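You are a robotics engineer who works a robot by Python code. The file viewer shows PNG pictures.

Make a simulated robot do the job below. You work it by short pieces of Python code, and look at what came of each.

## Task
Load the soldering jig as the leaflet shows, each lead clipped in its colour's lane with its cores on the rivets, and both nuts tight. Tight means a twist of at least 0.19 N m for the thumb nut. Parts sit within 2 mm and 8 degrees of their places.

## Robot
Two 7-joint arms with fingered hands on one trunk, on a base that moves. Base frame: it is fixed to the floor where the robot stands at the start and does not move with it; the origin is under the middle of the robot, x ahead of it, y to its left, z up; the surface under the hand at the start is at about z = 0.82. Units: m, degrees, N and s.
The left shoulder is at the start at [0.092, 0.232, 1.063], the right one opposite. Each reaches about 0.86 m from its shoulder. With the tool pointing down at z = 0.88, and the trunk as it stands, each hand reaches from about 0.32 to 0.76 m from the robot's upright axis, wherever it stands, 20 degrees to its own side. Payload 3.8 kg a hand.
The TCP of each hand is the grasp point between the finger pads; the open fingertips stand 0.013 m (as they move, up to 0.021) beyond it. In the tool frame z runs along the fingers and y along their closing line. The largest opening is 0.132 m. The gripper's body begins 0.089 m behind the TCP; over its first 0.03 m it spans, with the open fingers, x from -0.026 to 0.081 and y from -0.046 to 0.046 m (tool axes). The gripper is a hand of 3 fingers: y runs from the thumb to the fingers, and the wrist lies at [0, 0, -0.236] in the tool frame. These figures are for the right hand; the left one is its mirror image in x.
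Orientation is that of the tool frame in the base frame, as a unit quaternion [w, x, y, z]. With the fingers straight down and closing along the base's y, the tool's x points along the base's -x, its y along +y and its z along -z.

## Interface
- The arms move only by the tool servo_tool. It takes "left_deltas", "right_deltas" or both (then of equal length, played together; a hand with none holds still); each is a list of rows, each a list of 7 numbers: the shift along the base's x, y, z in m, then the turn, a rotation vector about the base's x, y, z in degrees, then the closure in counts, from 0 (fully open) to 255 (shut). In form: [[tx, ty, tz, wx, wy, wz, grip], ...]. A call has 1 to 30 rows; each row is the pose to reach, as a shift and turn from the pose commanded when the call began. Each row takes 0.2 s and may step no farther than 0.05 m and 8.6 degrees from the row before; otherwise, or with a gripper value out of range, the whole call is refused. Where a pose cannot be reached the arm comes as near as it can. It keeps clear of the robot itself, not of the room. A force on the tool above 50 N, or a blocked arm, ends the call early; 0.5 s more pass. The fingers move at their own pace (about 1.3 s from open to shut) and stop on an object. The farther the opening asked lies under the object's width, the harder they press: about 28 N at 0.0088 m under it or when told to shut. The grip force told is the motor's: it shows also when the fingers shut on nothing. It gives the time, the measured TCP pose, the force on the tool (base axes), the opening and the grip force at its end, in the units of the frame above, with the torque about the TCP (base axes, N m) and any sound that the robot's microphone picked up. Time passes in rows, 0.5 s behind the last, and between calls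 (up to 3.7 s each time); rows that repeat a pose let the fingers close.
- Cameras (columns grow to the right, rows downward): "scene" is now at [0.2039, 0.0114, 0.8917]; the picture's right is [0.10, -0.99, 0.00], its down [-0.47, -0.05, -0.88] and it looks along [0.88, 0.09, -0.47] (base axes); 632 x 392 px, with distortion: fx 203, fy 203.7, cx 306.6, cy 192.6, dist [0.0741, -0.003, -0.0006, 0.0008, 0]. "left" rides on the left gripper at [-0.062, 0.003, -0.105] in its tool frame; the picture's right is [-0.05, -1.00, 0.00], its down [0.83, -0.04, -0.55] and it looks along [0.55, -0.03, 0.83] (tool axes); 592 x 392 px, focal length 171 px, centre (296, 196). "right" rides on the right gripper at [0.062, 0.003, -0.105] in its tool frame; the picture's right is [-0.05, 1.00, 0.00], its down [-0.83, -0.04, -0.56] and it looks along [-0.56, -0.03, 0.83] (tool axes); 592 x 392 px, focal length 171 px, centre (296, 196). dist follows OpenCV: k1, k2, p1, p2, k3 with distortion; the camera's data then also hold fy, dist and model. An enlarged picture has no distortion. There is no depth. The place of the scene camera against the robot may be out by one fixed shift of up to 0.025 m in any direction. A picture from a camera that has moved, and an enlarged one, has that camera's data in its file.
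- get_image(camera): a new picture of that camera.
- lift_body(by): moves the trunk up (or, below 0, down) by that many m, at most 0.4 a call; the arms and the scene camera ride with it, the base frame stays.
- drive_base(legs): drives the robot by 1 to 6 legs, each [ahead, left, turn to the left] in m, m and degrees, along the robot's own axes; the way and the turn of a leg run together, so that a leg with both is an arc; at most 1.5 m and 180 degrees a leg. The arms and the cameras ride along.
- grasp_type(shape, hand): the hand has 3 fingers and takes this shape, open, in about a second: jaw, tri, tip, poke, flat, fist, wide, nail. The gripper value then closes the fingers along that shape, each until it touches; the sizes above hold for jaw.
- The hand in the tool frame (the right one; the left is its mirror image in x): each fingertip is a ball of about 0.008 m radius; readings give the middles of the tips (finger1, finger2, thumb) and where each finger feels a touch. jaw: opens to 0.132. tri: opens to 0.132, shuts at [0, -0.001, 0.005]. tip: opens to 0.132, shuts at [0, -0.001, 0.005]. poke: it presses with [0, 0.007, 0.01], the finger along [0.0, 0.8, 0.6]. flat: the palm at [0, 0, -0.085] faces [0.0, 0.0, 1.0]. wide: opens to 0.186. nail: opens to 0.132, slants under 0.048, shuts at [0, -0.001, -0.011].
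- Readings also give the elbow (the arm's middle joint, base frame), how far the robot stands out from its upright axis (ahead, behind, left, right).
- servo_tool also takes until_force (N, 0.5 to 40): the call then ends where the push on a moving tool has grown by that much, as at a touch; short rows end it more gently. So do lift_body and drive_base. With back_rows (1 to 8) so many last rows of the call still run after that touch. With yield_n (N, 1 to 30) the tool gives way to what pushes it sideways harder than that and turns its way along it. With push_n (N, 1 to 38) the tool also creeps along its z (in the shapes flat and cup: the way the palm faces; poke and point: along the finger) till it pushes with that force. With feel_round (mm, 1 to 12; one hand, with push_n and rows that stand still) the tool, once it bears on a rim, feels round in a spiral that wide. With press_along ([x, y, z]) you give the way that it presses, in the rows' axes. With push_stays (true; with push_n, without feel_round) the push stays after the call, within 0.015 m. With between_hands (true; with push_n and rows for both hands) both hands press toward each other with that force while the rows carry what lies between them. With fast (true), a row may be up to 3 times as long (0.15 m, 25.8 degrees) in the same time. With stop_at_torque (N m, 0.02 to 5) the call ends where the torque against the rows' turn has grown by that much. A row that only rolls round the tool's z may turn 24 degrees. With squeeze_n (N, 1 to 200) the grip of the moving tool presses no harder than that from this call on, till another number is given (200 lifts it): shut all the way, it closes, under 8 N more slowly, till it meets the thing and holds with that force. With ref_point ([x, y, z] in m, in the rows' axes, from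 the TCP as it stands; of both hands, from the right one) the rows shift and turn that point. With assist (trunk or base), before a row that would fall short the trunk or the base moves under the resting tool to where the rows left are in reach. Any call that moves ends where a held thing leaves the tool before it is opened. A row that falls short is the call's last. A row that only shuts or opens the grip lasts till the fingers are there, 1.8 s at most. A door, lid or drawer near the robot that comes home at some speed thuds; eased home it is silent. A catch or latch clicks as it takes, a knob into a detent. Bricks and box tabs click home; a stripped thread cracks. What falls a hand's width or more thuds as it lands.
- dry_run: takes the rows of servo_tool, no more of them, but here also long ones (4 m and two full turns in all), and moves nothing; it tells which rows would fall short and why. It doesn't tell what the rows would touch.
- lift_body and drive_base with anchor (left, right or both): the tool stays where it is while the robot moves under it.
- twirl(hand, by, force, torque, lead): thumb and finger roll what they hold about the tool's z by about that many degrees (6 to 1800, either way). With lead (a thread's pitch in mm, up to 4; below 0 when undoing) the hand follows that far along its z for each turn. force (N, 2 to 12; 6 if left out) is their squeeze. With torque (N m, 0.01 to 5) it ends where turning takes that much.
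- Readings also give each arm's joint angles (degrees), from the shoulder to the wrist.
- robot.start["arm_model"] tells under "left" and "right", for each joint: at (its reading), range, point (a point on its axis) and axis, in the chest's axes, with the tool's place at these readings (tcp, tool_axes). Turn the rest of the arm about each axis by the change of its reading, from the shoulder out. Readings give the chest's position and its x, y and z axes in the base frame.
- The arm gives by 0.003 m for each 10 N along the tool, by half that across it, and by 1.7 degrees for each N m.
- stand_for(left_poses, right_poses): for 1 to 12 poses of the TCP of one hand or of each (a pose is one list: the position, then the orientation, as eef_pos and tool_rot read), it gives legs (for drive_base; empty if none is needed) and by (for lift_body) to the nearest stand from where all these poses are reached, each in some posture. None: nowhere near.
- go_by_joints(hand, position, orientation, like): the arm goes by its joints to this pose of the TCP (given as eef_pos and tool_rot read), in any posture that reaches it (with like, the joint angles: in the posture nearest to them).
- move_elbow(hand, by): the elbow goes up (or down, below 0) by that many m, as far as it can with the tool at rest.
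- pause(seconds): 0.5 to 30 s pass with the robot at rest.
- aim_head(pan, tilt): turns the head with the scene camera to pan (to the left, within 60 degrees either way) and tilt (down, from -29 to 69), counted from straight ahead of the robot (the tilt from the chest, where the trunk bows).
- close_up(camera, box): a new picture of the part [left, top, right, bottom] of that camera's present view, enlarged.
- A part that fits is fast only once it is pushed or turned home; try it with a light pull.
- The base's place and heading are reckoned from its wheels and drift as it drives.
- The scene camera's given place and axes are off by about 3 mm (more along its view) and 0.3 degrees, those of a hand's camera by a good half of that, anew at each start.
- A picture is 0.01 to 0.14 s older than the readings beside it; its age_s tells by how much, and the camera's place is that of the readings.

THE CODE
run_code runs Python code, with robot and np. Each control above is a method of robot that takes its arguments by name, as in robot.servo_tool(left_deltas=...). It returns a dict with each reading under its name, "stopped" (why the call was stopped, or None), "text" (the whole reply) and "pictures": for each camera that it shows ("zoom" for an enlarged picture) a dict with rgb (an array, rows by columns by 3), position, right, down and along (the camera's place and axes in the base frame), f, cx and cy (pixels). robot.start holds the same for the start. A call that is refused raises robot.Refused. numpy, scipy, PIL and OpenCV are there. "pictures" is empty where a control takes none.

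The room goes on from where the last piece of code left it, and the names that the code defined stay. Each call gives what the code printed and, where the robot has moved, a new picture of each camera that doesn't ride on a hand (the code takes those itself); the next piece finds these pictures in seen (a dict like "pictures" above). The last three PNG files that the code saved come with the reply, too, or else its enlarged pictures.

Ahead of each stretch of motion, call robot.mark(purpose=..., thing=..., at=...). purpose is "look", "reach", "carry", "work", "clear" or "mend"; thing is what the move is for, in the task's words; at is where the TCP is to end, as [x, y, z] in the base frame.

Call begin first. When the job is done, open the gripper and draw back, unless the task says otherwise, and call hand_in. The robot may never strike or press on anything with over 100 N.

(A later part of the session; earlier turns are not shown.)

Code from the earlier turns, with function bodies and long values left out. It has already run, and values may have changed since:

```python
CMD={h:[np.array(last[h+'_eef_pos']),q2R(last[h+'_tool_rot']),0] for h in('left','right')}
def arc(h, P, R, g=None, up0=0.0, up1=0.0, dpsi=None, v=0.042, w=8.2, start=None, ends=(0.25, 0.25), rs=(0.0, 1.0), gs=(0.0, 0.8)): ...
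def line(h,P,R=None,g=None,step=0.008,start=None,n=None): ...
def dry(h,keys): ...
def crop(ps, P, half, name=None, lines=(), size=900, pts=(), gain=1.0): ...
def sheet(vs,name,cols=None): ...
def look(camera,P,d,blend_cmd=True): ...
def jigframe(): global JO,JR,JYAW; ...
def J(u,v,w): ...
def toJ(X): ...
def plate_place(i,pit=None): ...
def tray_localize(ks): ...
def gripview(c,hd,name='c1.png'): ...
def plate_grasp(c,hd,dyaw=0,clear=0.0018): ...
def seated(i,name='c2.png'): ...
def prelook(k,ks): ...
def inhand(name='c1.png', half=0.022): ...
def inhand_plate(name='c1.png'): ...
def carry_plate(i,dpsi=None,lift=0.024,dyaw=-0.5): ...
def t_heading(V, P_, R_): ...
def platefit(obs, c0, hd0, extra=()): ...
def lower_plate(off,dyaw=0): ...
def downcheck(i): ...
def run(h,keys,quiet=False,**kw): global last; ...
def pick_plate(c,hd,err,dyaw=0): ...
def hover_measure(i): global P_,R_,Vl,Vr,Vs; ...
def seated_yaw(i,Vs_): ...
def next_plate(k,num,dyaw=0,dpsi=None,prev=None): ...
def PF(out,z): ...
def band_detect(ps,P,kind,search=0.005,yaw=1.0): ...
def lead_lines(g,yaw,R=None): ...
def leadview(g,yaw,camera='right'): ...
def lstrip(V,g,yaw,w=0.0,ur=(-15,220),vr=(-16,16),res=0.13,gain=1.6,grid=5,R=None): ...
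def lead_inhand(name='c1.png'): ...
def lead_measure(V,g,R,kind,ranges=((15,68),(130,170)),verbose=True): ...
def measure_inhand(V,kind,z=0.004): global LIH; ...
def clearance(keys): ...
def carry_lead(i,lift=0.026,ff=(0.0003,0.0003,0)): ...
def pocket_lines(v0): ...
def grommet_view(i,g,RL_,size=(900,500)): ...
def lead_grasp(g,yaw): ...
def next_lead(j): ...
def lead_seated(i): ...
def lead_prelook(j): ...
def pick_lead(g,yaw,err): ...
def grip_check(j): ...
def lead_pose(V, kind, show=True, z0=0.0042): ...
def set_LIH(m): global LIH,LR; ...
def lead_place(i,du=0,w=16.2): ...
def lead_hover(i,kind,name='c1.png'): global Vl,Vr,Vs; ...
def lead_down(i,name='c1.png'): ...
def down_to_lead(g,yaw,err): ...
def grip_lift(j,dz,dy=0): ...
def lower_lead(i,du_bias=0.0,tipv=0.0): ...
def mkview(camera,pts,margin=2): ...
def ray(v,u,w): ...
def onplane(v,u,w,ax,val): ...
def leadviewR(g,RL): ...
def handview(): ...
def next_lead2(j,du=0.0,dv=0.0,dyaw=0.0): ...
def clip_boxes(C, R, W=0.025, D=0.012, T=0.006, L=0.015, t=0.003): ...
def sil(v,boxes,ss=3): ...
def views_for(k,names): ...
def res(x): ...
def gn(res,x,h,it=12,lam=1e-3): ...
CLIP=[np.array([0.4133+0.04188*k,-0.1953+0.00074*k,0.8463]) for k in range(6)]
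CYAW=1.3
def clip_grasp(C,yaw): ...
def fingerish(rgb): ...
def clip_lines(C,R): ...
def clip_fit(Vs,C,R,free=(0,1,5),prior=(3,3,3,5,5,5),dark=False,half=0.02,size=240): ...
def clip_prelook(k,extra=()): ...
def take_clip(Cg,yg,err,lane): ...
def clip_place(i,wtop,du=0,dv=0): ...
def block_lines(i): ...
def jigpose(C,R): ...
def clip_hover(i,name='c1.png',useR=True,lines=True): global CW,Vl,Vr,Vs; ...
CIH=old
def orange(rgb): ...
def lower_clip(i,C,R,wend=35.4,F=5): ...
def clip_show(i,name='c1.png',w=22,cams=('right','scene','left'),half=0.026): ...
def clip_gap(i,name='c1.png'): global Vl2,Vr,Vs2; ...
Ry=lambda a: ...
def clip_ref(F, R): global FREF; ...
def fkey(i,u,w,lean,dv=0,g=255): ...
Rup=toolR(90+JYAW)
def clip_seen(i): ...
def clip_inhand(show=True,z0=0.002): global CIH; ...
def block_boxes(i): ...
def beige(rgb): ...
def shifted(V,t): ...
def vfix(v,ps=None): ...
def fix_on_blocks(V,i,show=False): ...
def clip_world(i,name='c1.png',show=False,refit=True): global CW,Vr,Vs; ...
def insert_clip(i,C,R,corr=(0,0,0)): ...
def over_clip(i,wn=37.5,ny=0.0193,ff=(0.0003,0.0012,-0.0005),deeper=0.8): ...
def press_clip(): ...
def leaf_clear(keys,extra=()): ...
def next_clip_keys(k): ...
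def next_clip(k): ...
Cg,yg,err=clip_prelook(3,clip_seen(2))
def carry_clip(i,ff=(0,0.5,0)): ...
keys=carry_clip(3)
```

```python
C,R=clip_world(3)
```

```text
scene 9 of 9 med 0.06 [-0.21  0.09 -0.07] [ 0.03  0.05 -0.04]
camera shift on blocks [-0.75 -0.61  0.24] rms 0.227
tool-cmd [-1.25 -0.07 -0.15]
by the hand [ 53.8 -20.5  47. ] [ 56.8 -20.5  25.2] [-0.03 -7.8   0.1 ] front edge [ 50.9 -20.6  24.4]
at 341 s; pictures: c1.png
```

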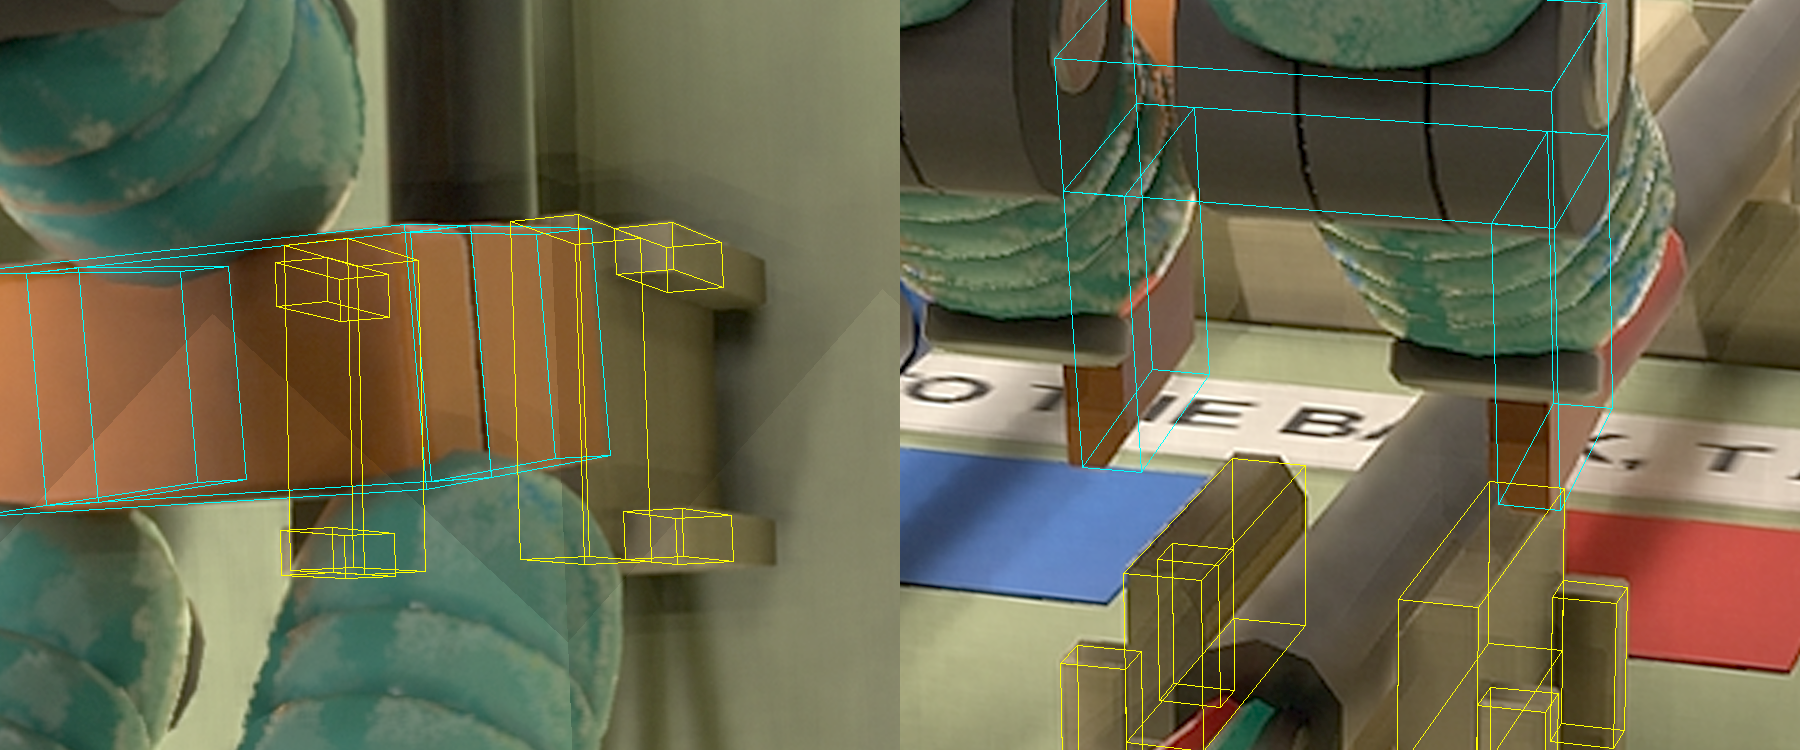

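```python
def straddle(i,C,R,corr=(0,0,0)):
    clip_ref(C+R@[-0.006,0,-0.022]+JR@np.array(corr)*1e-3,R)
    return run('right',[fkey(i,*a) for a in ((51.3,21.8,-8),(51.1,19.2,-8),(50.9,16.9,-8))],until_force=5)
def dip(i,C,R,corr=(0,0,0)):
    clip_ref(C+R@[-0.006,0,-0.022]+JR@np.array(corr)*1e-3,R)
    return run('right',[fkey(i,*a) for a in ((50.1,15.6,-8),(49.2,14.7,-8),(48.2,14.1,-7),(48.0,13.9,-3.5),(48.1,13.6,-0.5))],until_force=5)
straddle(3,C,R,(0.7,0.55,0.1));
```

```text
t 342.4 stop: None | pos [0.294  0.0822 0.8727] err mm [ 0.1  0.6 -0.8] rot err [-0.2  0.2 -0.1] F [0.7, 0.7, 0.5] M [0.0, -0.01, 0.03] w 0.0082 gf 6.8
   tips [[0.0122, 0.0123, 0.0047], [-0.0117, 0.0103, 0.005], [-0.0004, -0.0126, 0.0036]] q [113.3, 52.0, -66.2, 122.1, -89.3, 97.7, 113.2]
   > right_touch: [[0.0127, 0.0055, 0.0048], [-0.0113, 0.0052, 0.0053], [0.0003, -0.0064, 0.0045]]
   > right joints allow a turn about the tool's z of: [60.0, -280.0]
at 342 s; pictures: scene
```

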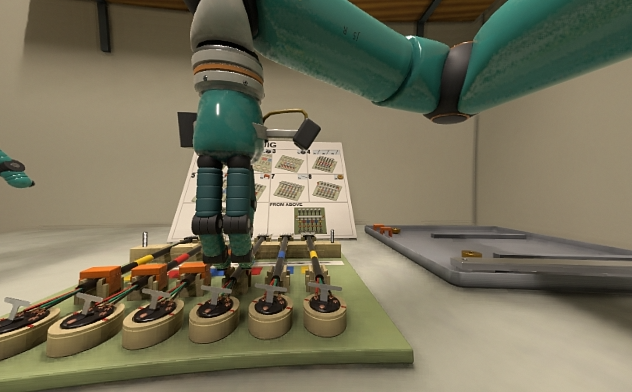

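```python
C,R=clip_world(3)
```

```text
scene 8 of 8 med 0.04 [-0.35 -0.01 -0.23] [ 0.02  0.09 -0.06]
camera shift on blocks [-0.5  -0.98  0.31] rms 0.283
tool-cmd [-0.7  -0.82  0.08]
by the hand [ 53.6 -22.3  39.7] [ 56.7 -22.4  17.9] [-0.08 -8.18 -0.19] front edge [ 50.8 -22.3  17. ]
at 342 s; pictures: c1.png
```

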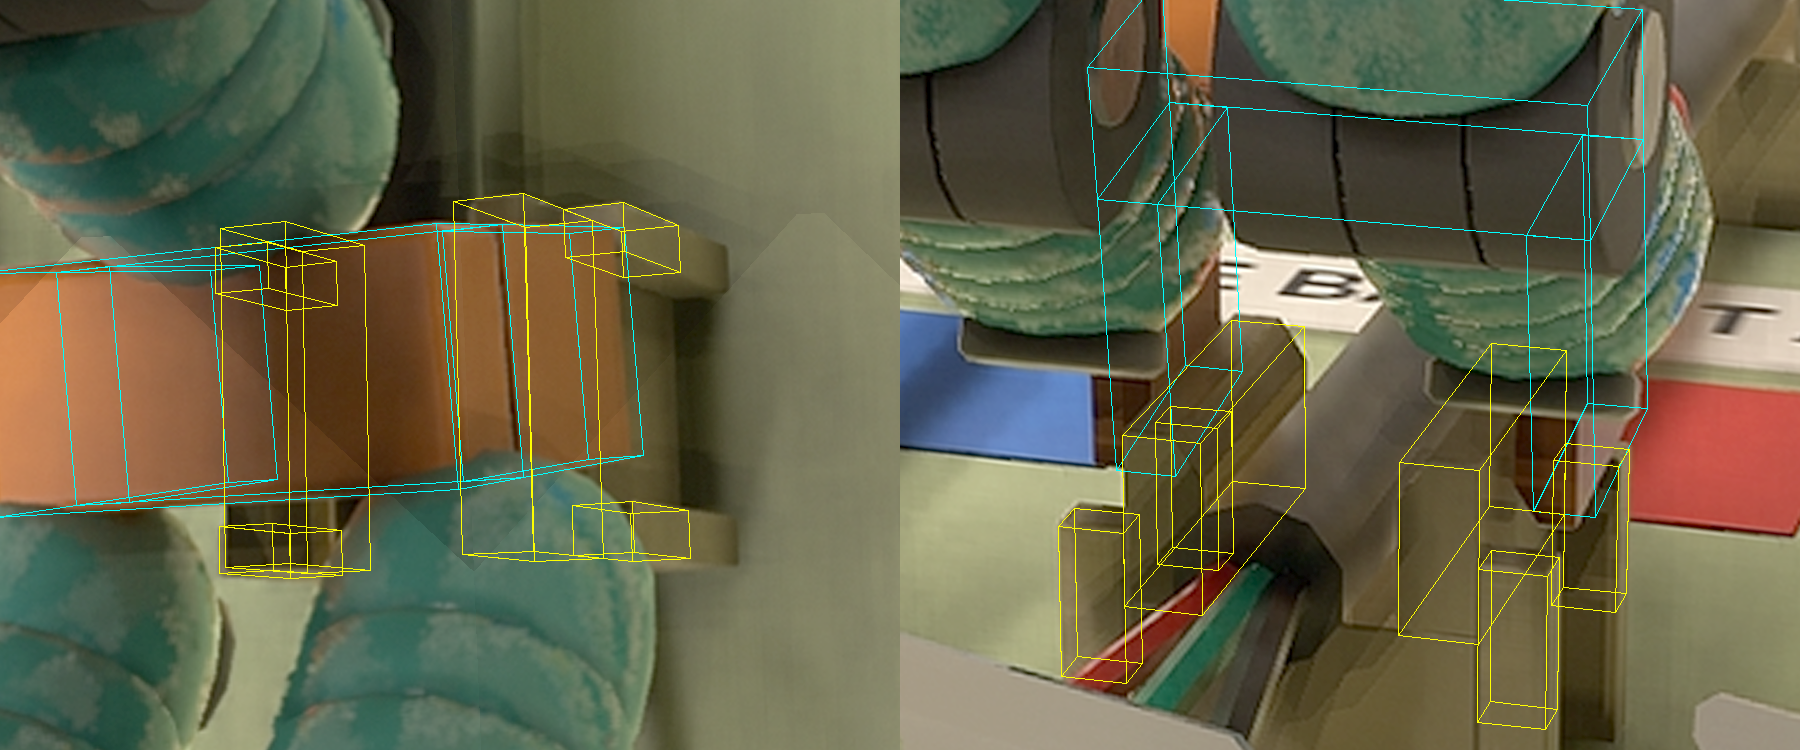

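```python
dip(3,C,R,(0.1,0.6,0));
```

```text
t 343.8 stop: None | pos [0.2952 0.0825 0.8686] err mm [ 0.9  0.2 -0.9] rot err [0.4 0.2 0.1] F [-0.2, 0.1, 0.2] M [-0.01, 0.01, 0.0] w 0.0082 gf 6.8
   tips [[0.0122, 0.0123, 0.0047], [-0.0117, 0.0103, 0.005], [-0.0004, -0.0126, 0.0036]] q [110.6, 53.1, -64.3, 117.4, -84.1, 95.9, 107.2]
   > right_touch: [[0.0116, 0.0063, 0.0057], [-0.011, 0.0053, 0.0042], [0.0001, -0.0067, 0.0037]]
   > right joints allow a turn about the tool's z of: [60.0, -280.0]
at 344 s; pictures: scene
```

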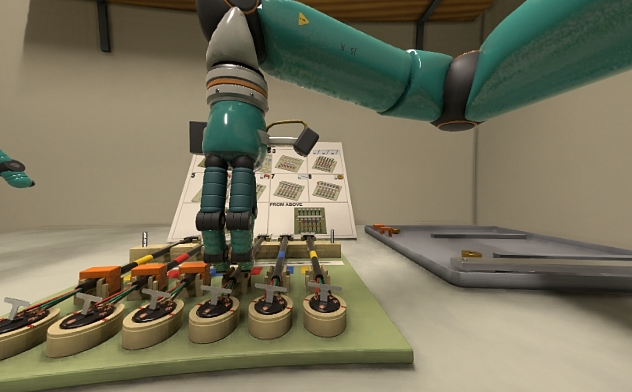

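```python
clip_gap(3)
```

```text
at 344 s; pictures: c1.png
```

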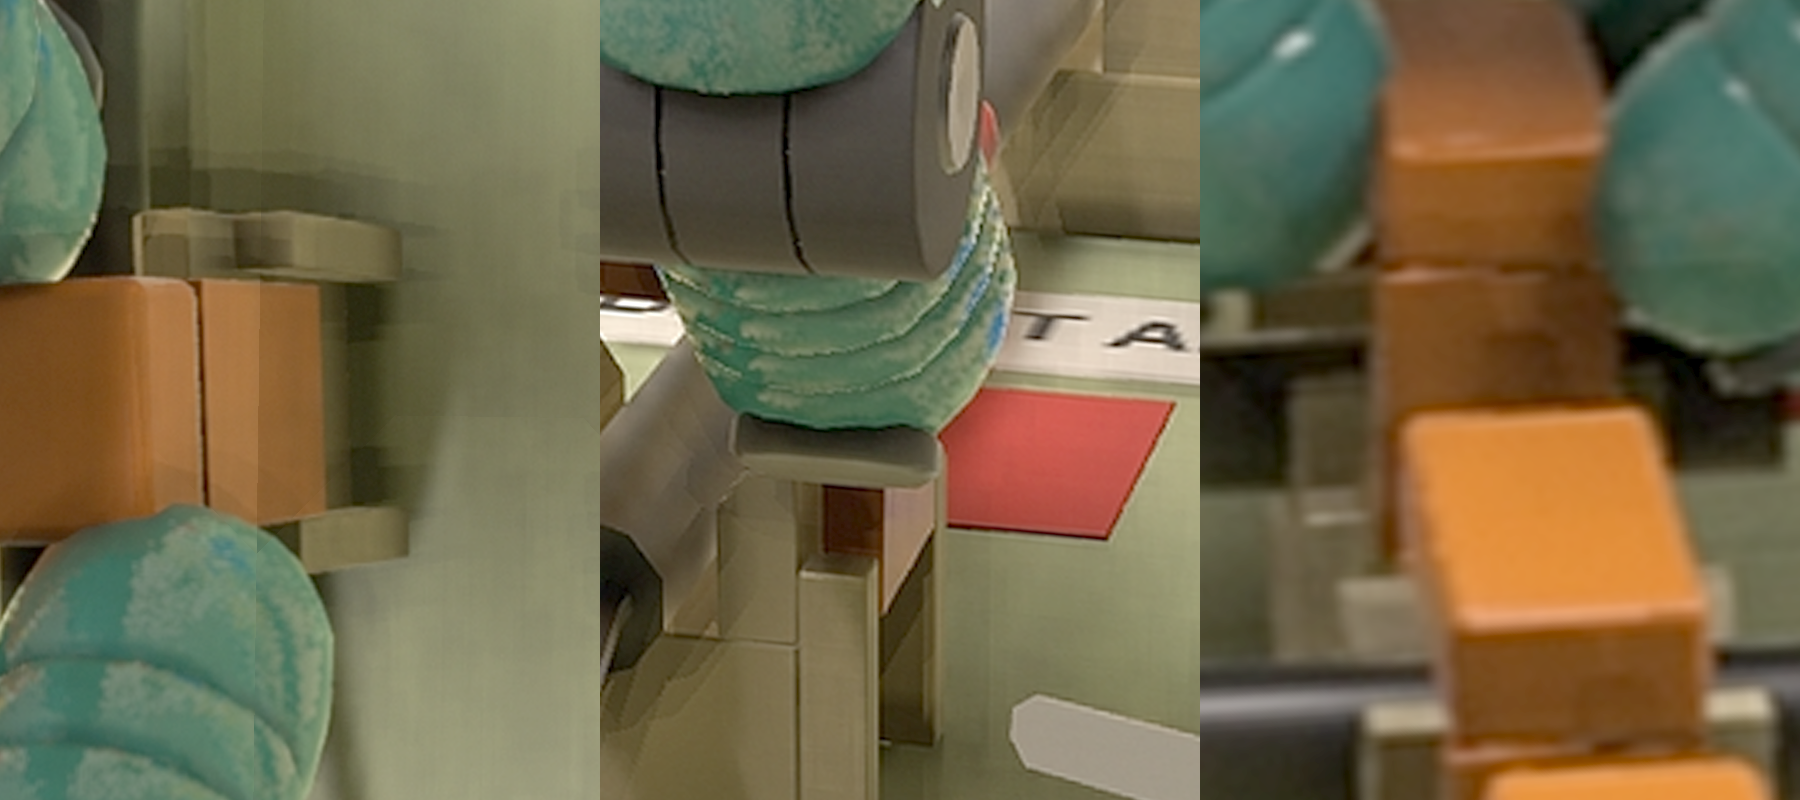

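```python
def over_clip(i,wn=37.5,ny=0.0193,ff=(0.0003,0.0008,-0.0005)):
    Pc,Rc,_=CMD['right']; Pc=Pc+JR@[0.0003,0,0]; Pp=J(55.25,105-42*i,wn)-Rup@[0,ny,0.015]+ff
    robot.mark(purpose='work',thing='clip',at=(Pp-[0,0,0.0095]).tolist())
    return [(Pc,Rc,214)]+arc('right',Pp,Rup,up0=0.022,up1=0.004,v=0.012,start=(Pc,Rc,214),ends=(0,0.6))
run('right',over_clip(3));
```

```text
t 346.1 stop: None | pos [0.316  0.0838 0.8836] err mm [ 0.6  0.3 -0.6] rot err [-0.2 -0.  -0.2] F [-0.4, -0.4, 0.4] M [-0.01, 0.02, -0.02] w 0.0192 gf 0.0
   tips [[0.0117, 0.0187, 0.0056], [-0.0131, 0.0193, 0.006], [-0.0003, -0.0192, 0.0042]] q [112.1, 53.5, -63.8, 113.8, -83.5, 97.8, 104.7]
   > right joints allow a turn about the tool's z of: [70.0, -270.0]
at 346 s; pictures: scene
```

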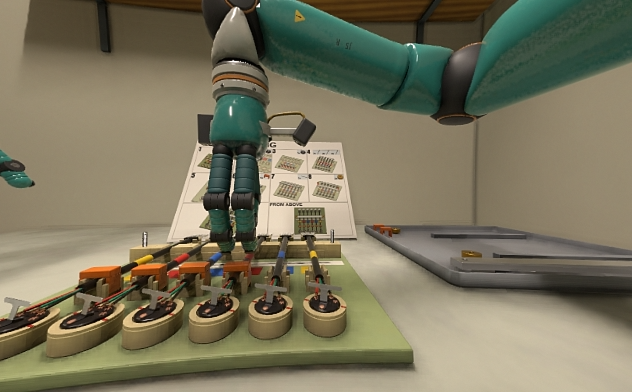

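```python
def pre_press(i):
    X=J(55.25,105-42*i,26); Y=J(5,105-42*i,16)
    sheet([crop(vfix(look('scene',X,0.035)),X,0.026,size=(600,550),gain=1.4),crop(vfix(look('scene',Y,0.03)),Y,0.018,size=(600,550),gain=1.4),crop(vfix(look('right',Y,0.03)),Y,0.018,size=(600,550),gain=1.4)],'c1.png')
pre_press(3)
```

```text
at 346 s; pictures: c1.png
```

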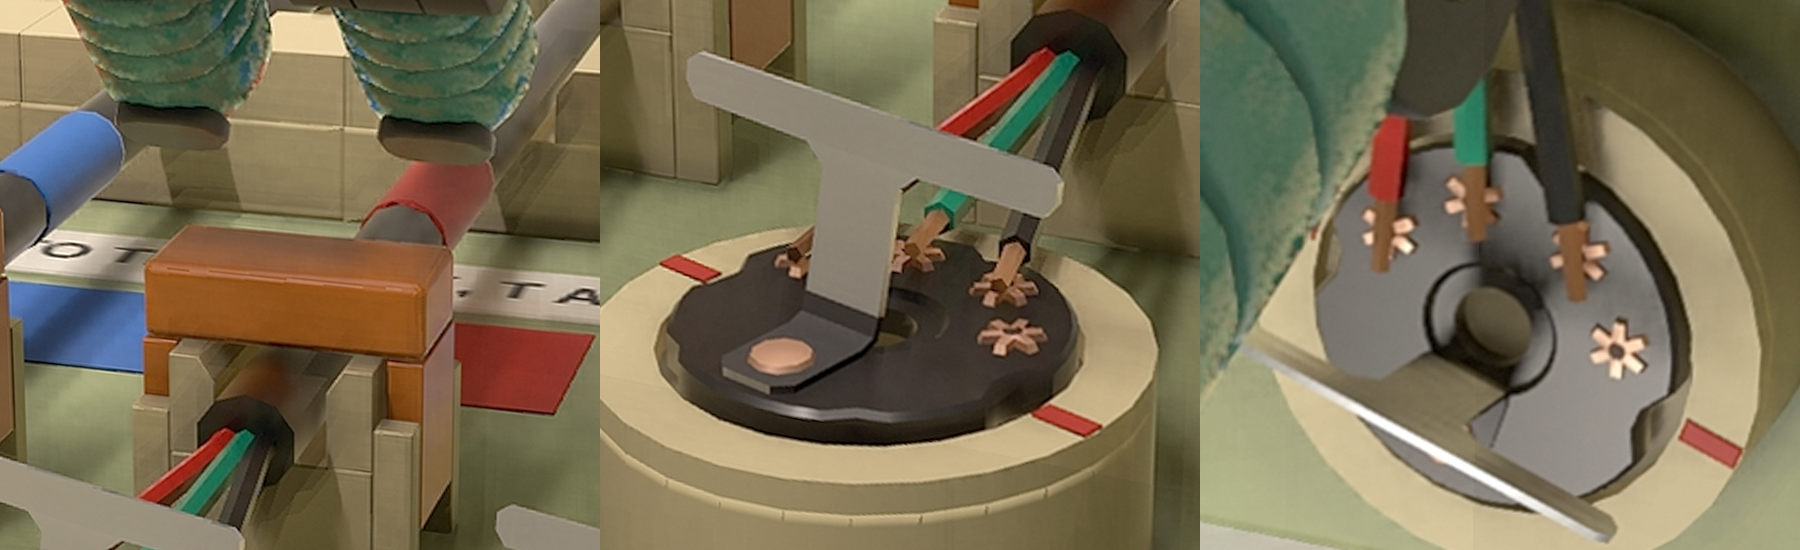

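```python
def next_clip_keys(k):
    Pc,Rc,_=CMD['right']; Pg,Rg=clip_grasp(CLIP[k],CYAW); Pg=Pg+[0.0,0.0003,0]; b=max(0,Pg[0]-0.50)
    keys=line('right',Pc+[0,0,0.014],n=1)
    keys+=arc('right',Pg+[0,0,0.03],Rg,g=214,up0=0.06,up1=(-b*1.25,-b*0.5,0.04),ends=(0.4,0.45),v=0.045,start=keys[-1]); keys+=line('right',Pg+[0,0,0.022],start=keys[-1],n=1)
    return keys
print([leaf_clear(next_clip_keys(k)) for k in (4,5)])
ok=press_clip(); print(ok)
if ok: next_clip(4)
```

```text
[np.float64(0.022259438658772248), np.float64(0.018181076761999024)]
t 348.4 stop: stopped in row 7 (right hand): the force on the tool changed by as much as was asked; the commanded pose now lies on the row's line, as far along as the tool got | pos [0.3161 0.0829 0.8751] err mm [ 0.7 -0.6  5.3] rot err [0.1 0.2 0.1] F [2.3, -1.4, 5.8] M [0.02, 0.09, 0.02] w 0.0191 gf 0.0
   tips [[0.0112, 0.0193, 0.0056], [-0.0131, 0.0193, 0.006], [-0.0003, -0.0192, 0.0042]] q [111.1, 53.4, -64.0, 114.0, -84.5, 97.0, 104.4]
   > right_touch: [[0.01, 0.0176, 0.0139], [-0.0088, 0.0174, 0.0148], -]
   > right joints allow a turn about the tool's z of: [70.0, -270.0]
   > heard: snap
   > stopped in row 7 (right hand): the force on the tool changed by as much as was asked; the commanded pose now lies on the row's line, as far along as the tool got
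True
14 leaflet 0.022
t 351.5 stop: None | pos [ 0.5815 -0.1937  0.8728] err mm [ 0.7 -1.7  2.4] rot err [ 0.1  0.1 -0.2] F [-0.4, -0.7, -0.3] M [0.01, 0.01, -0.01] w 0.0195 gf 0.1
   tips [[0.0112, 0.0193, 0.0056], [-0.0131, 0.0193, 0.006], [-0.0003, -0.0192, 0.0042]] q [98.0, 78.2, -58.3, 71.9, -88.8, 96.4, 36.4]
   > right joints allow a turn about the tool's z of: [130.0, -200.0]
at 352 s; pictures: scene
```

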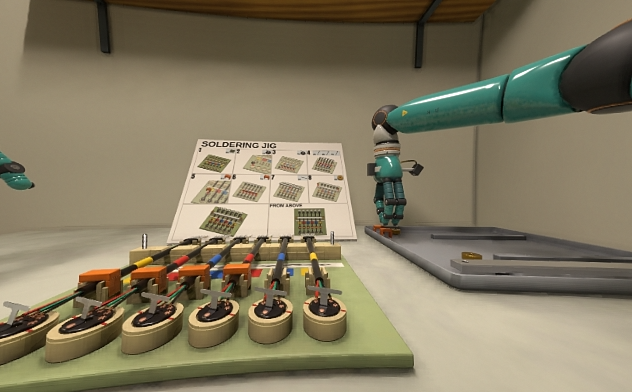

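```python
CMD['right'][0]=CMD['right'][0]+[0,0,0.003]
Cg,yg,err=clip_prelook(4,clip_seen(3))
```

```text
tool-cmd [-0.37 -0.8  -0.44] -0.2
fit {'x': 1.0, 'y': 0.61, 'rz': 0.0} rms 0.047
[ 0.5818033  -0.19171232  0.8468    ] 1.3011574671593478
at 352 s; pictures: c1.png
```

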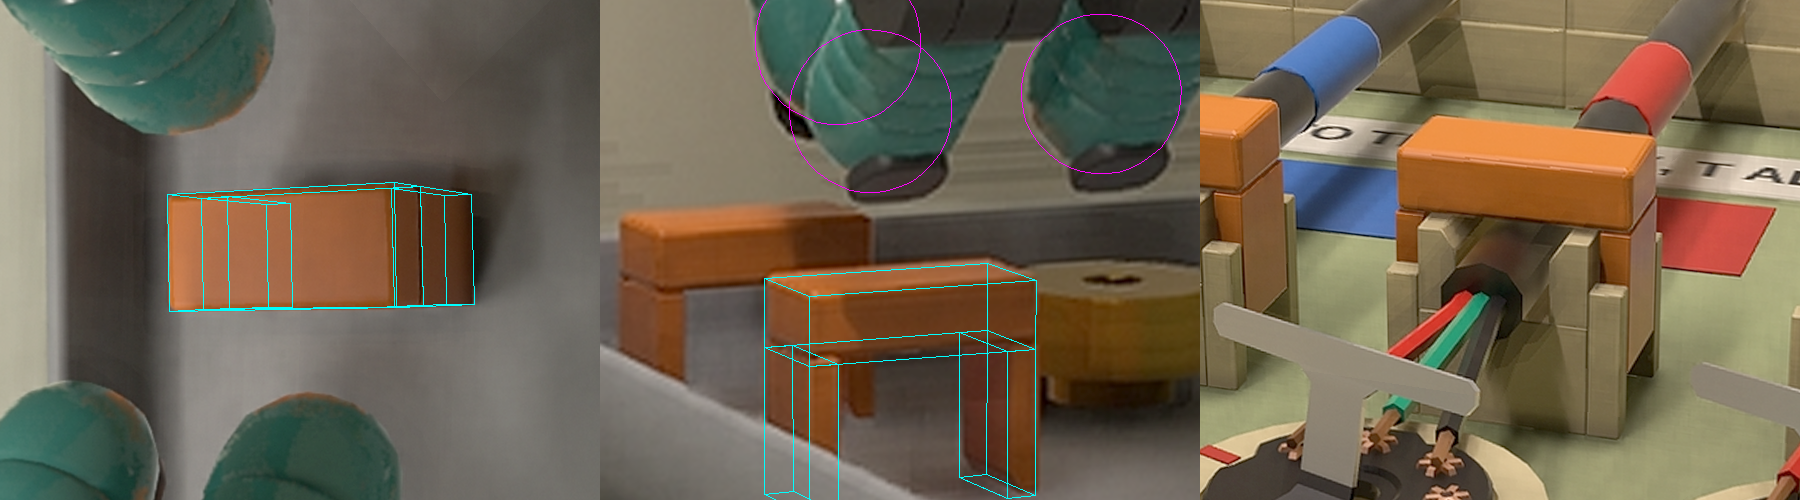

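```python
VNUT=[look('right',[0.615,-0.231,0.835],0.03),look('scene',[0.615,-0.231,0.835],0.03)]
take_clip(Cg+[0,-0.0002,0.0007],yg,[0,0,-0.0004],4);
```

```text
t 353.5 stop: None | pos [ 0.5821 -0.1903  0.8501] err mm [0.1 0.8 0.6] rot err [-0.1 -0.1  0.3] F [0.2, 0.4, 0.3] M [-0.01, 0.01, 0.03] w 0.0073 gf 6.9
   tips [[0.0114, 0.0122, 0.0054], [-0.0124, 0.0116, 0.0057], [0.0001, -0.0121, 0.0034]] q [95.8, 77.3, -58.7, 71.8, -89.4, 93.8, 35.9]
   > left_mean force: [0.01, -0.42, -0.25]
   > right_mean force: [-0.21, 0.18, 0.32]
   > right_touch: [[0.0119, 0.0055, 0.0048], [-0.0112, 0.0056, 0.0054], [-0.0004, -0.0054, 0.0037]]
   > right joints allow a turn about the tool's z of: [130.0, -200.0]
t 354.4 stop: None | pos [ 0.5831 -0.1926  0.8592] err mm [ 1.1 -1.5 -2.3] rot err [ 0.1 -0.1  0.3] F [0.4, -1.0, 0.5] M [-0.01, 0.02, 0.05] w 0.0077 gf 7.3
   tips [[0.0126, 0.0126, 0.0059], [-0.0124, 0.0116, 0.0057], [0.0001, -0.0121, 0.0034]] q [97.0, 77.6, -58.3, 71.6, -89.2, 95.2, 35.7]
   > right_touch: [[0.0117, 0.0063, 0.0051], [-0.0105, 0.0058, 0.0058], [0.0001, -0.0059, 0.0042]]
   > right joints allow a turn about the tool's z of: [130.0, -200.0]
at 354 s; pictures: scene, 2765_zoom.png, 2766_zoom.png, 2768_zoom.png
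```

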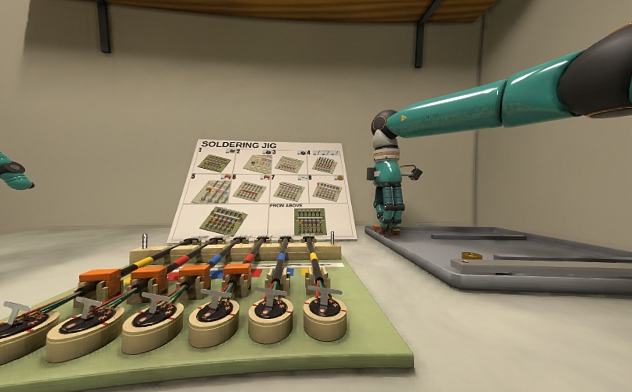

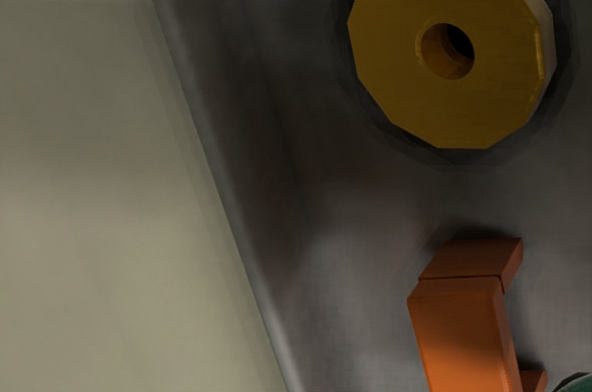

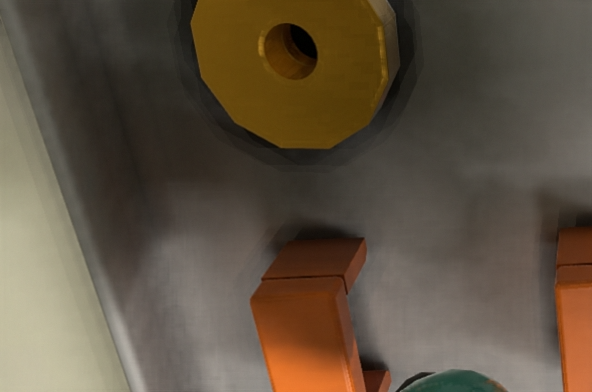

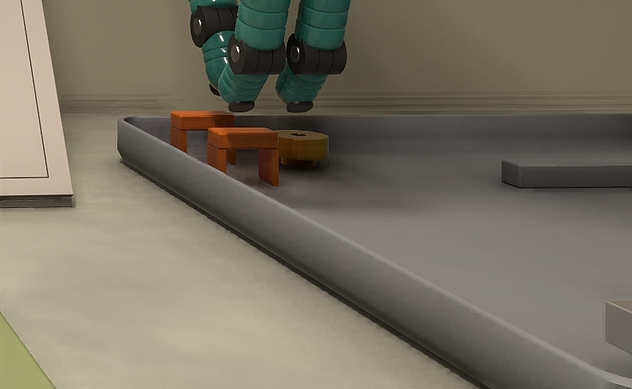

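```python
clip_inhand(z0=0.0018); keys=carry_clip(4,ff=(0.3,0.0,0))
```

```text
fit {'x': -0.1, 'y': -0.63, 'z': -0.18, 'rx': 0.15, 'ry': -1.25, 'rz': -0.46} rms 0.065
in hand mm [ 0.63 -0.1   1.98]
13 leaflet 0.027 [[325.0, -303.0, 37.0], [304.0, -299.0, 49.0], [271.0, -282.0, 62.0], [240.0, -259.0, 71.0], [210.0, -233.0, 76.0], [182.0, -206.0, 79.0], [154.0, -177.0, 81.0], [127.0, -148.0, 80.0], [101.0, -118.0, 78.0], [75.0, -87.0, 72.0], [61.0, -70.0, 66.0], [55.0, -62.0, 56.0], [55.0, -62.0, 49.0]]
at 354 s; pictures: c1.png
```

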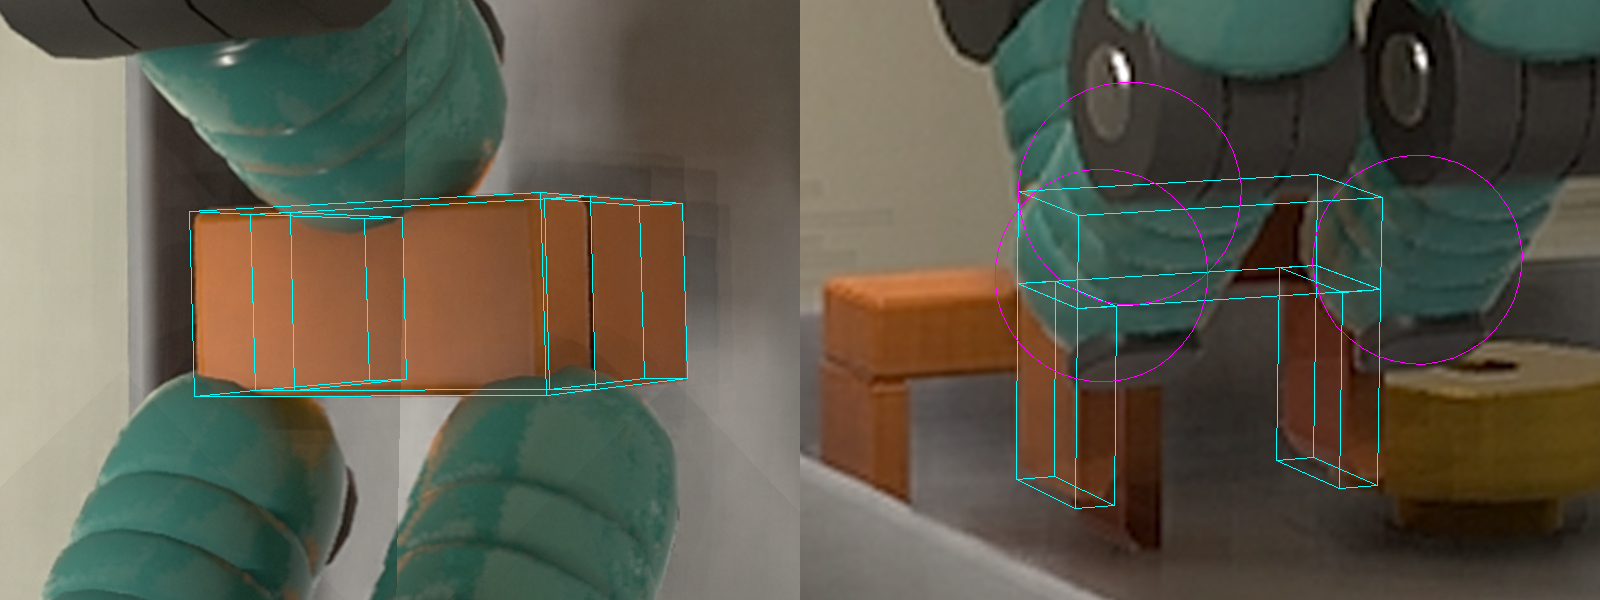

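```python
run('right',keys);
```

```text
t 357.4 stop: None | pos [0.2959 0.0414 0.8828] err mm [-0.8  0.6  1.5] rot err [ 0.1  0.3 -0. ] F [-0.1, 0.0, 0.0] M [-0.01, 0.02, 0.0] w 0.0077 gf 6.8
   tips [[0.0126, 0.0126, 0.0059], [-0.0124, 0.0116, 0.0057], [0.0001, -0.0121, 0.0034]] q [110.0, 58.8, -61.6, 127.8, -87.2, 99.4, 112.0]
   > right_touch: [[0.0119, 0.0058, 0.0046], [-0.0111, 0.0066, 0.0053], [0.0001, -0.0059, 0.0039]]
   > right joints allow a turn about the tool's z of: [60.0, -280.0]
at 357 s; pictures: scene
```

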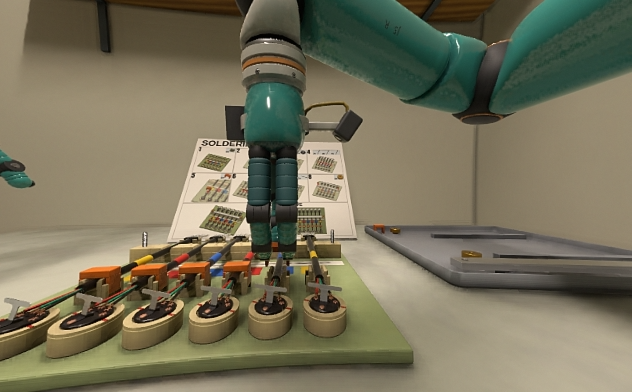

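```python
C,R=clip_world(4)
```

```text
scene 8 of 8 med 0.04 [-0.35 -0.02 -0.19] [ 0.01  0.09 -0.06]
camera shift on blocks [-1.06 -0.55  0.38] rms 0.273
tool-cmd [-1.14 -0.29  0.63]
by the hand [ 54.2 -63.3  47.7] [ 57.1 -63.3  25.9] [-0.15 -7.66 -0.08] front edge [ 51.2 -63.3  25.1]
at 357 s; pictures: c1.png
```

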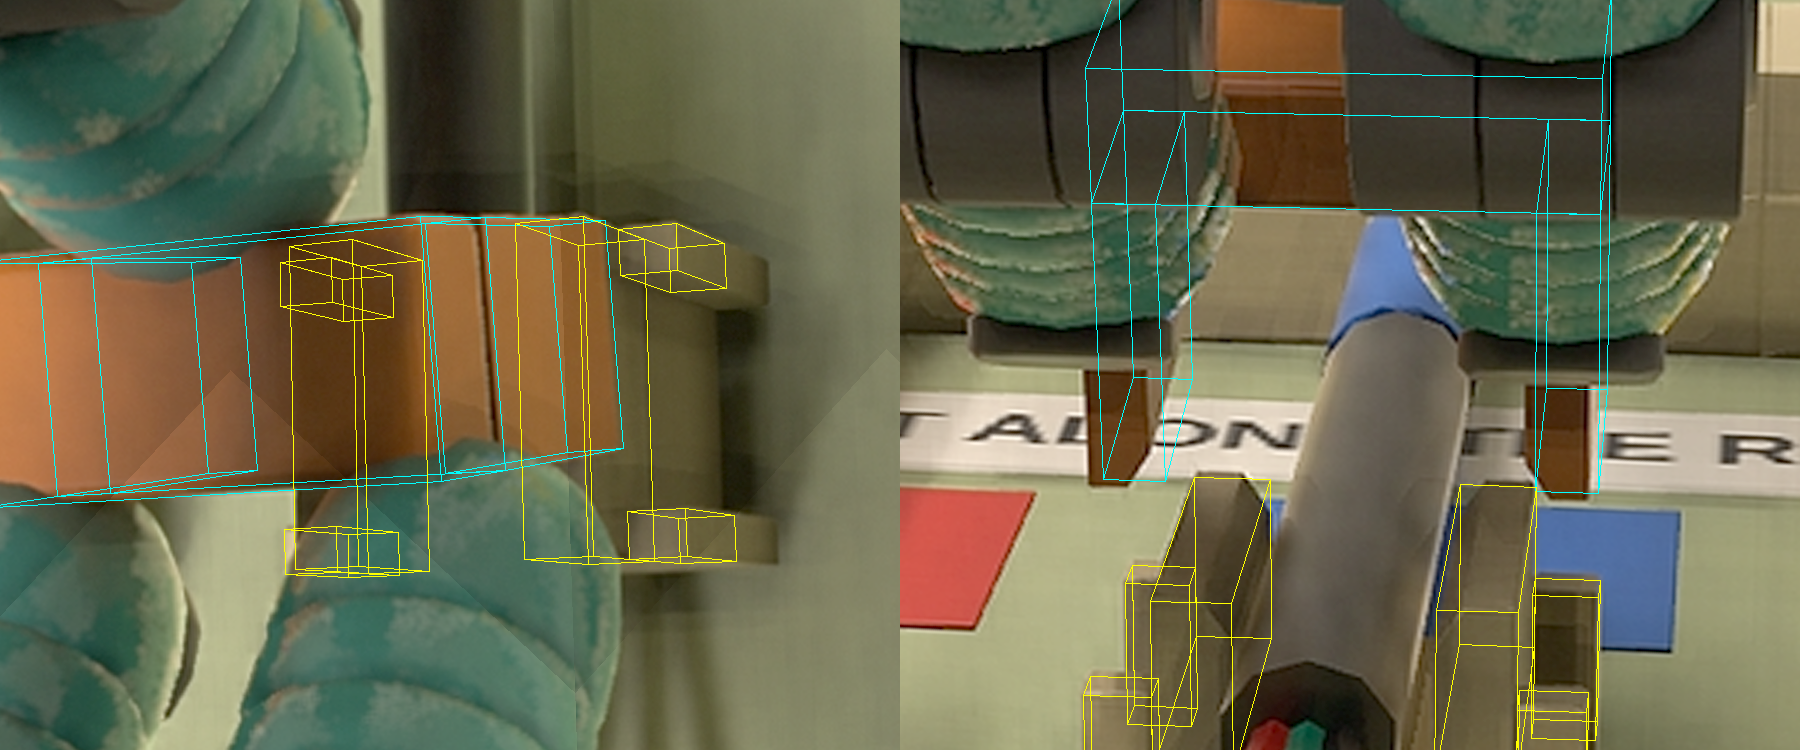

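```python
straddle(4,C,R,(0.6,0.25,-0.3));
```

```text
t 358.5 stop: None | pos [0.296  0.0393 0.8734] err mm [ 0.3 -1.5  0. ] rot err [-0.1  0.2 -0. ] F [1.0, 0.5, 0.0] M [-0.02, 0.01, -0.02] w 0.0078 gf 6.7
   tips [[0.0126, 0.0126, 0.0059], [-0.0124, 0.0116, 0.0057], [0.0001, -0.0121, 0.0034]] q [109.1, 58.7, -62.2, 128.5, -88.8, 99.0, 112.3]
   > right_touch: [[0.0123, 0.0059, 0.005], [-0.0113, 0.0062, 0.0045], [-0.0005, -0.0061, 0.0044]]
   > right joints allow a turn about the tool's z of: [60.0, -280.0]
at 359 s; pictures: scene
```

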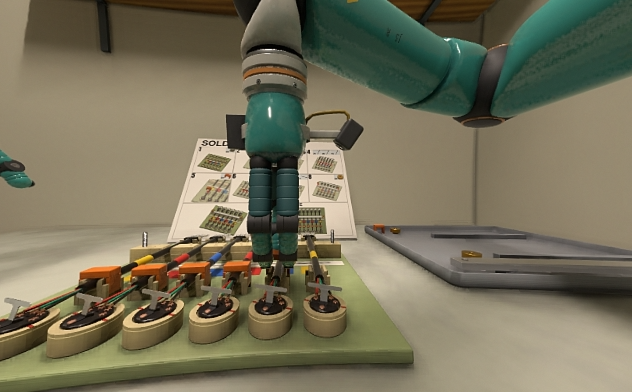

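```python
C,R=clip_world(4)
```

```text
scene 9 of 9 med 0.05 [-0.14  0.1  -0.03] [ 0.04  0.04 -0.04]
camera shift on blocks [-0.63 -1.24  0.65] rms 0.272
tool-cmd [-0.03 -1.2   0.73]
by the hand [ 54.3 -64.2  39.9] [ 57.4 -64.2  18.2] [-0.06 -8.22 -0.08] front edge [ 51.5 -64.2  17.3]
at 359 s; pictures: c1.png
```

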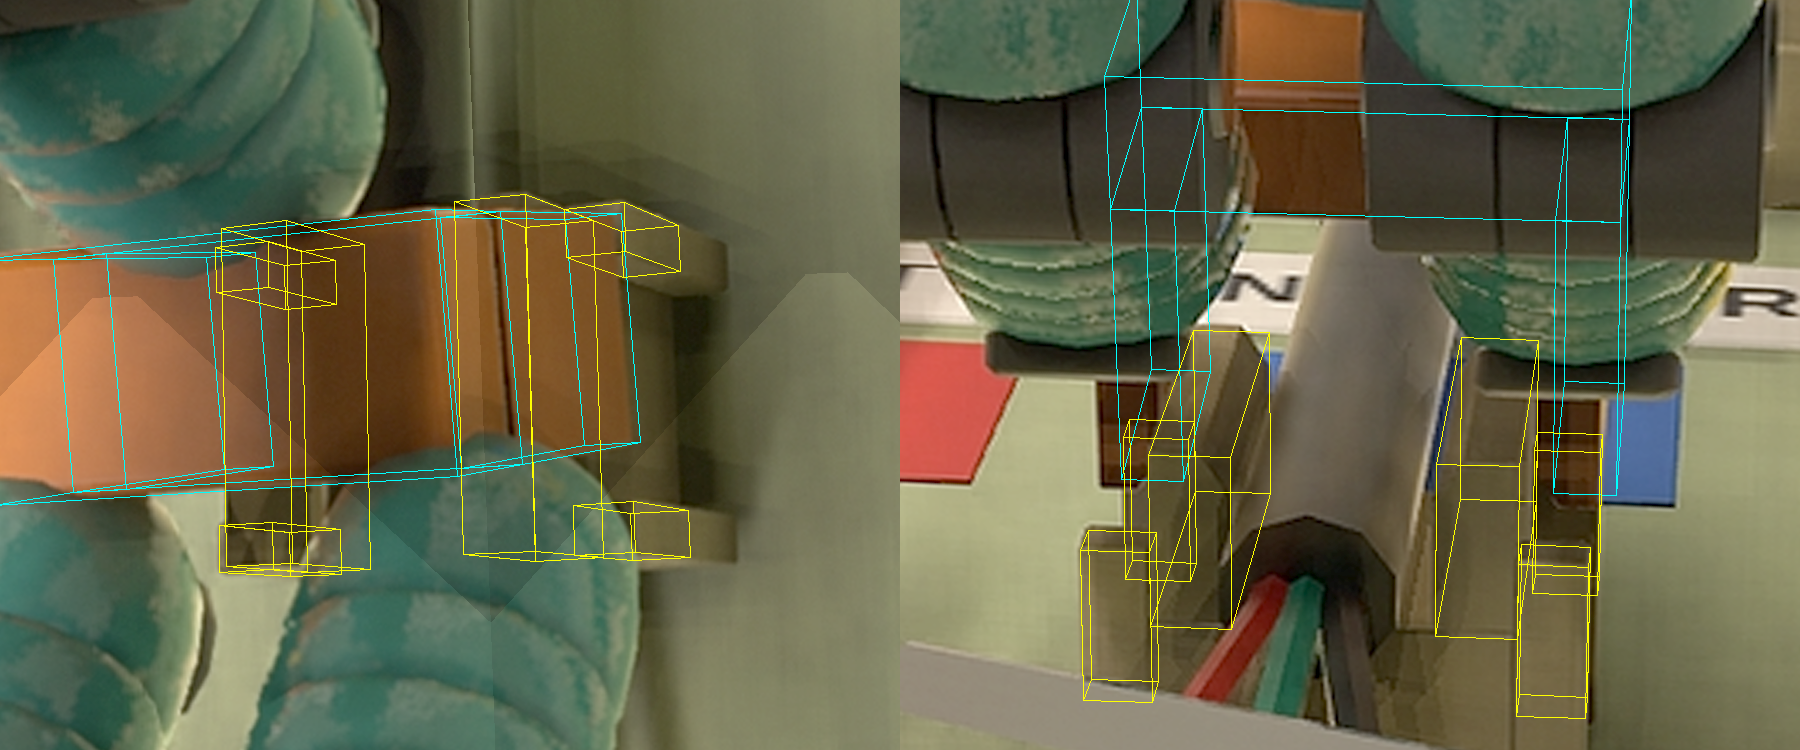

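```python
dip(4,C,R,(0.1,0.8,-0.3));
```

```text
t 360.0 stop: None | pos [0.2973 0.0403 0.8691] err mm [ 1.9 -0.9 -0.3] rot err [ 0.1  0.  -0.2] F [0.3, -0.2, -0.8] M [0.0, 0.01, -0.04] w 0.0078 gf 6.8
   tips [[0.0126, 0.0126, 0.0059], [-0.0124, 0.0116, 0.0057], [0.0001, -0.0121, 0.0034]] q [106.6, 59.7, -60.5, 123.7, -83.6, 97.2, 106.7]
   > right_touch: [[0.0124, 0.006, 0.0051], [-0.0106, 0.0053, 0.0054], [0.0002, -0.0061, 0.0037]]
   > right joints allow a turn about the tool's z of: [60.0, -280.0]
at 360 s; pictures: scene
```

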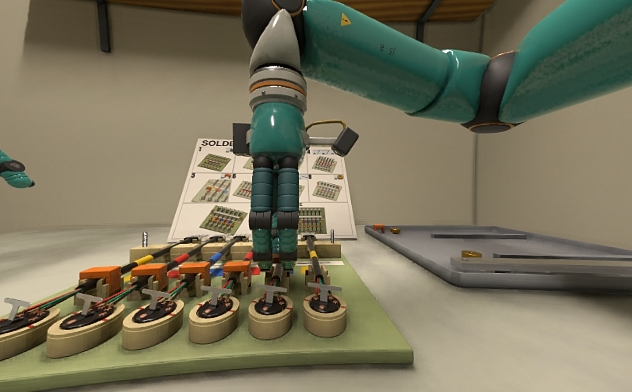

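```python
clip_gap(4)
```

```text
at 360 s; pictures: c1.png
```

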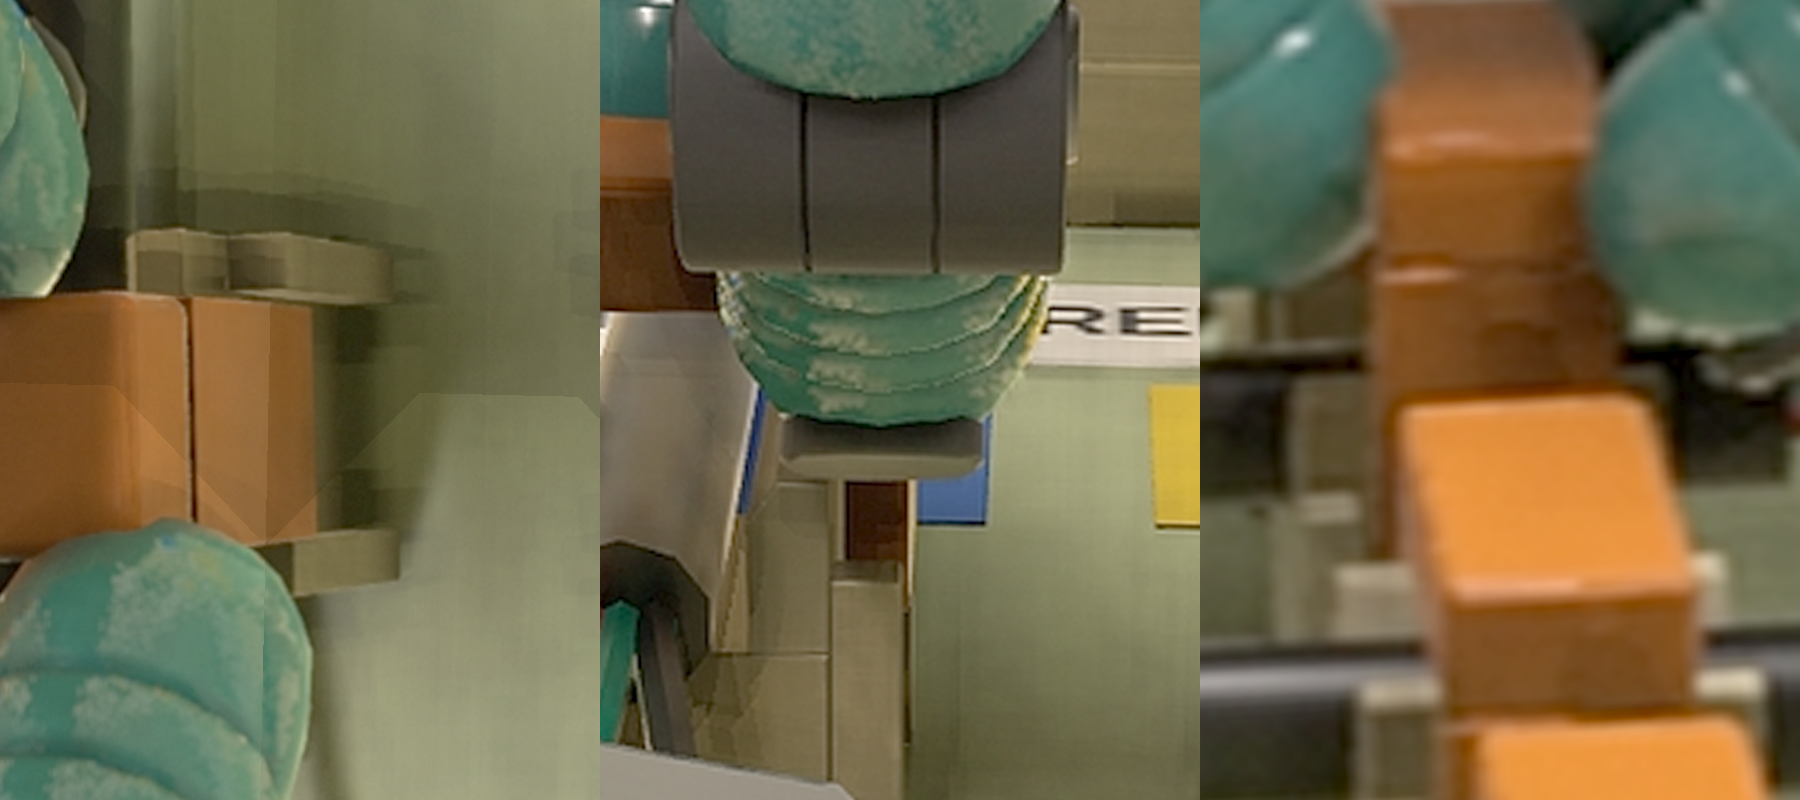

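```python
run('right',over_clip(4));
```

```text
t 362.2 stop: None | pos [0.3166 0.0415 0.8829] err mm [ 0.1  0.  -1.3] rot err [ 0.2 -0.1 -0.1] F [0.1, -0.2, -0.6] M [-0.01, 0.01, 0.03] w 0.0202 gf 0.1
   tips [[0.012, 0.0191, 0.0055], [-0.0123, 0.0191, 0.0044], [-0.0004, -0.0202, 0.0044]] q [109.6, 61.1, -61.0, 120.3, -81.9, 97.8, 103.5]
   > right joints allow a turn about the tool's z of: [70.0, -270.0]
at 362 s; pictures: scene
```

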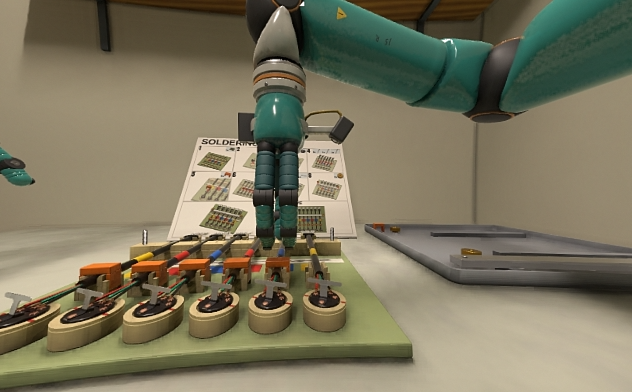

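```python
pre_press(4); ks=next_clip_keys(5); print(leaf_clear(ks),leaf_clear(ks[:-3])); dry('right',ks)
```

```text
0.018181076761999024 0.034584547151308966
every row is in reach
at 362 s; pictures: scene, c1.png
```

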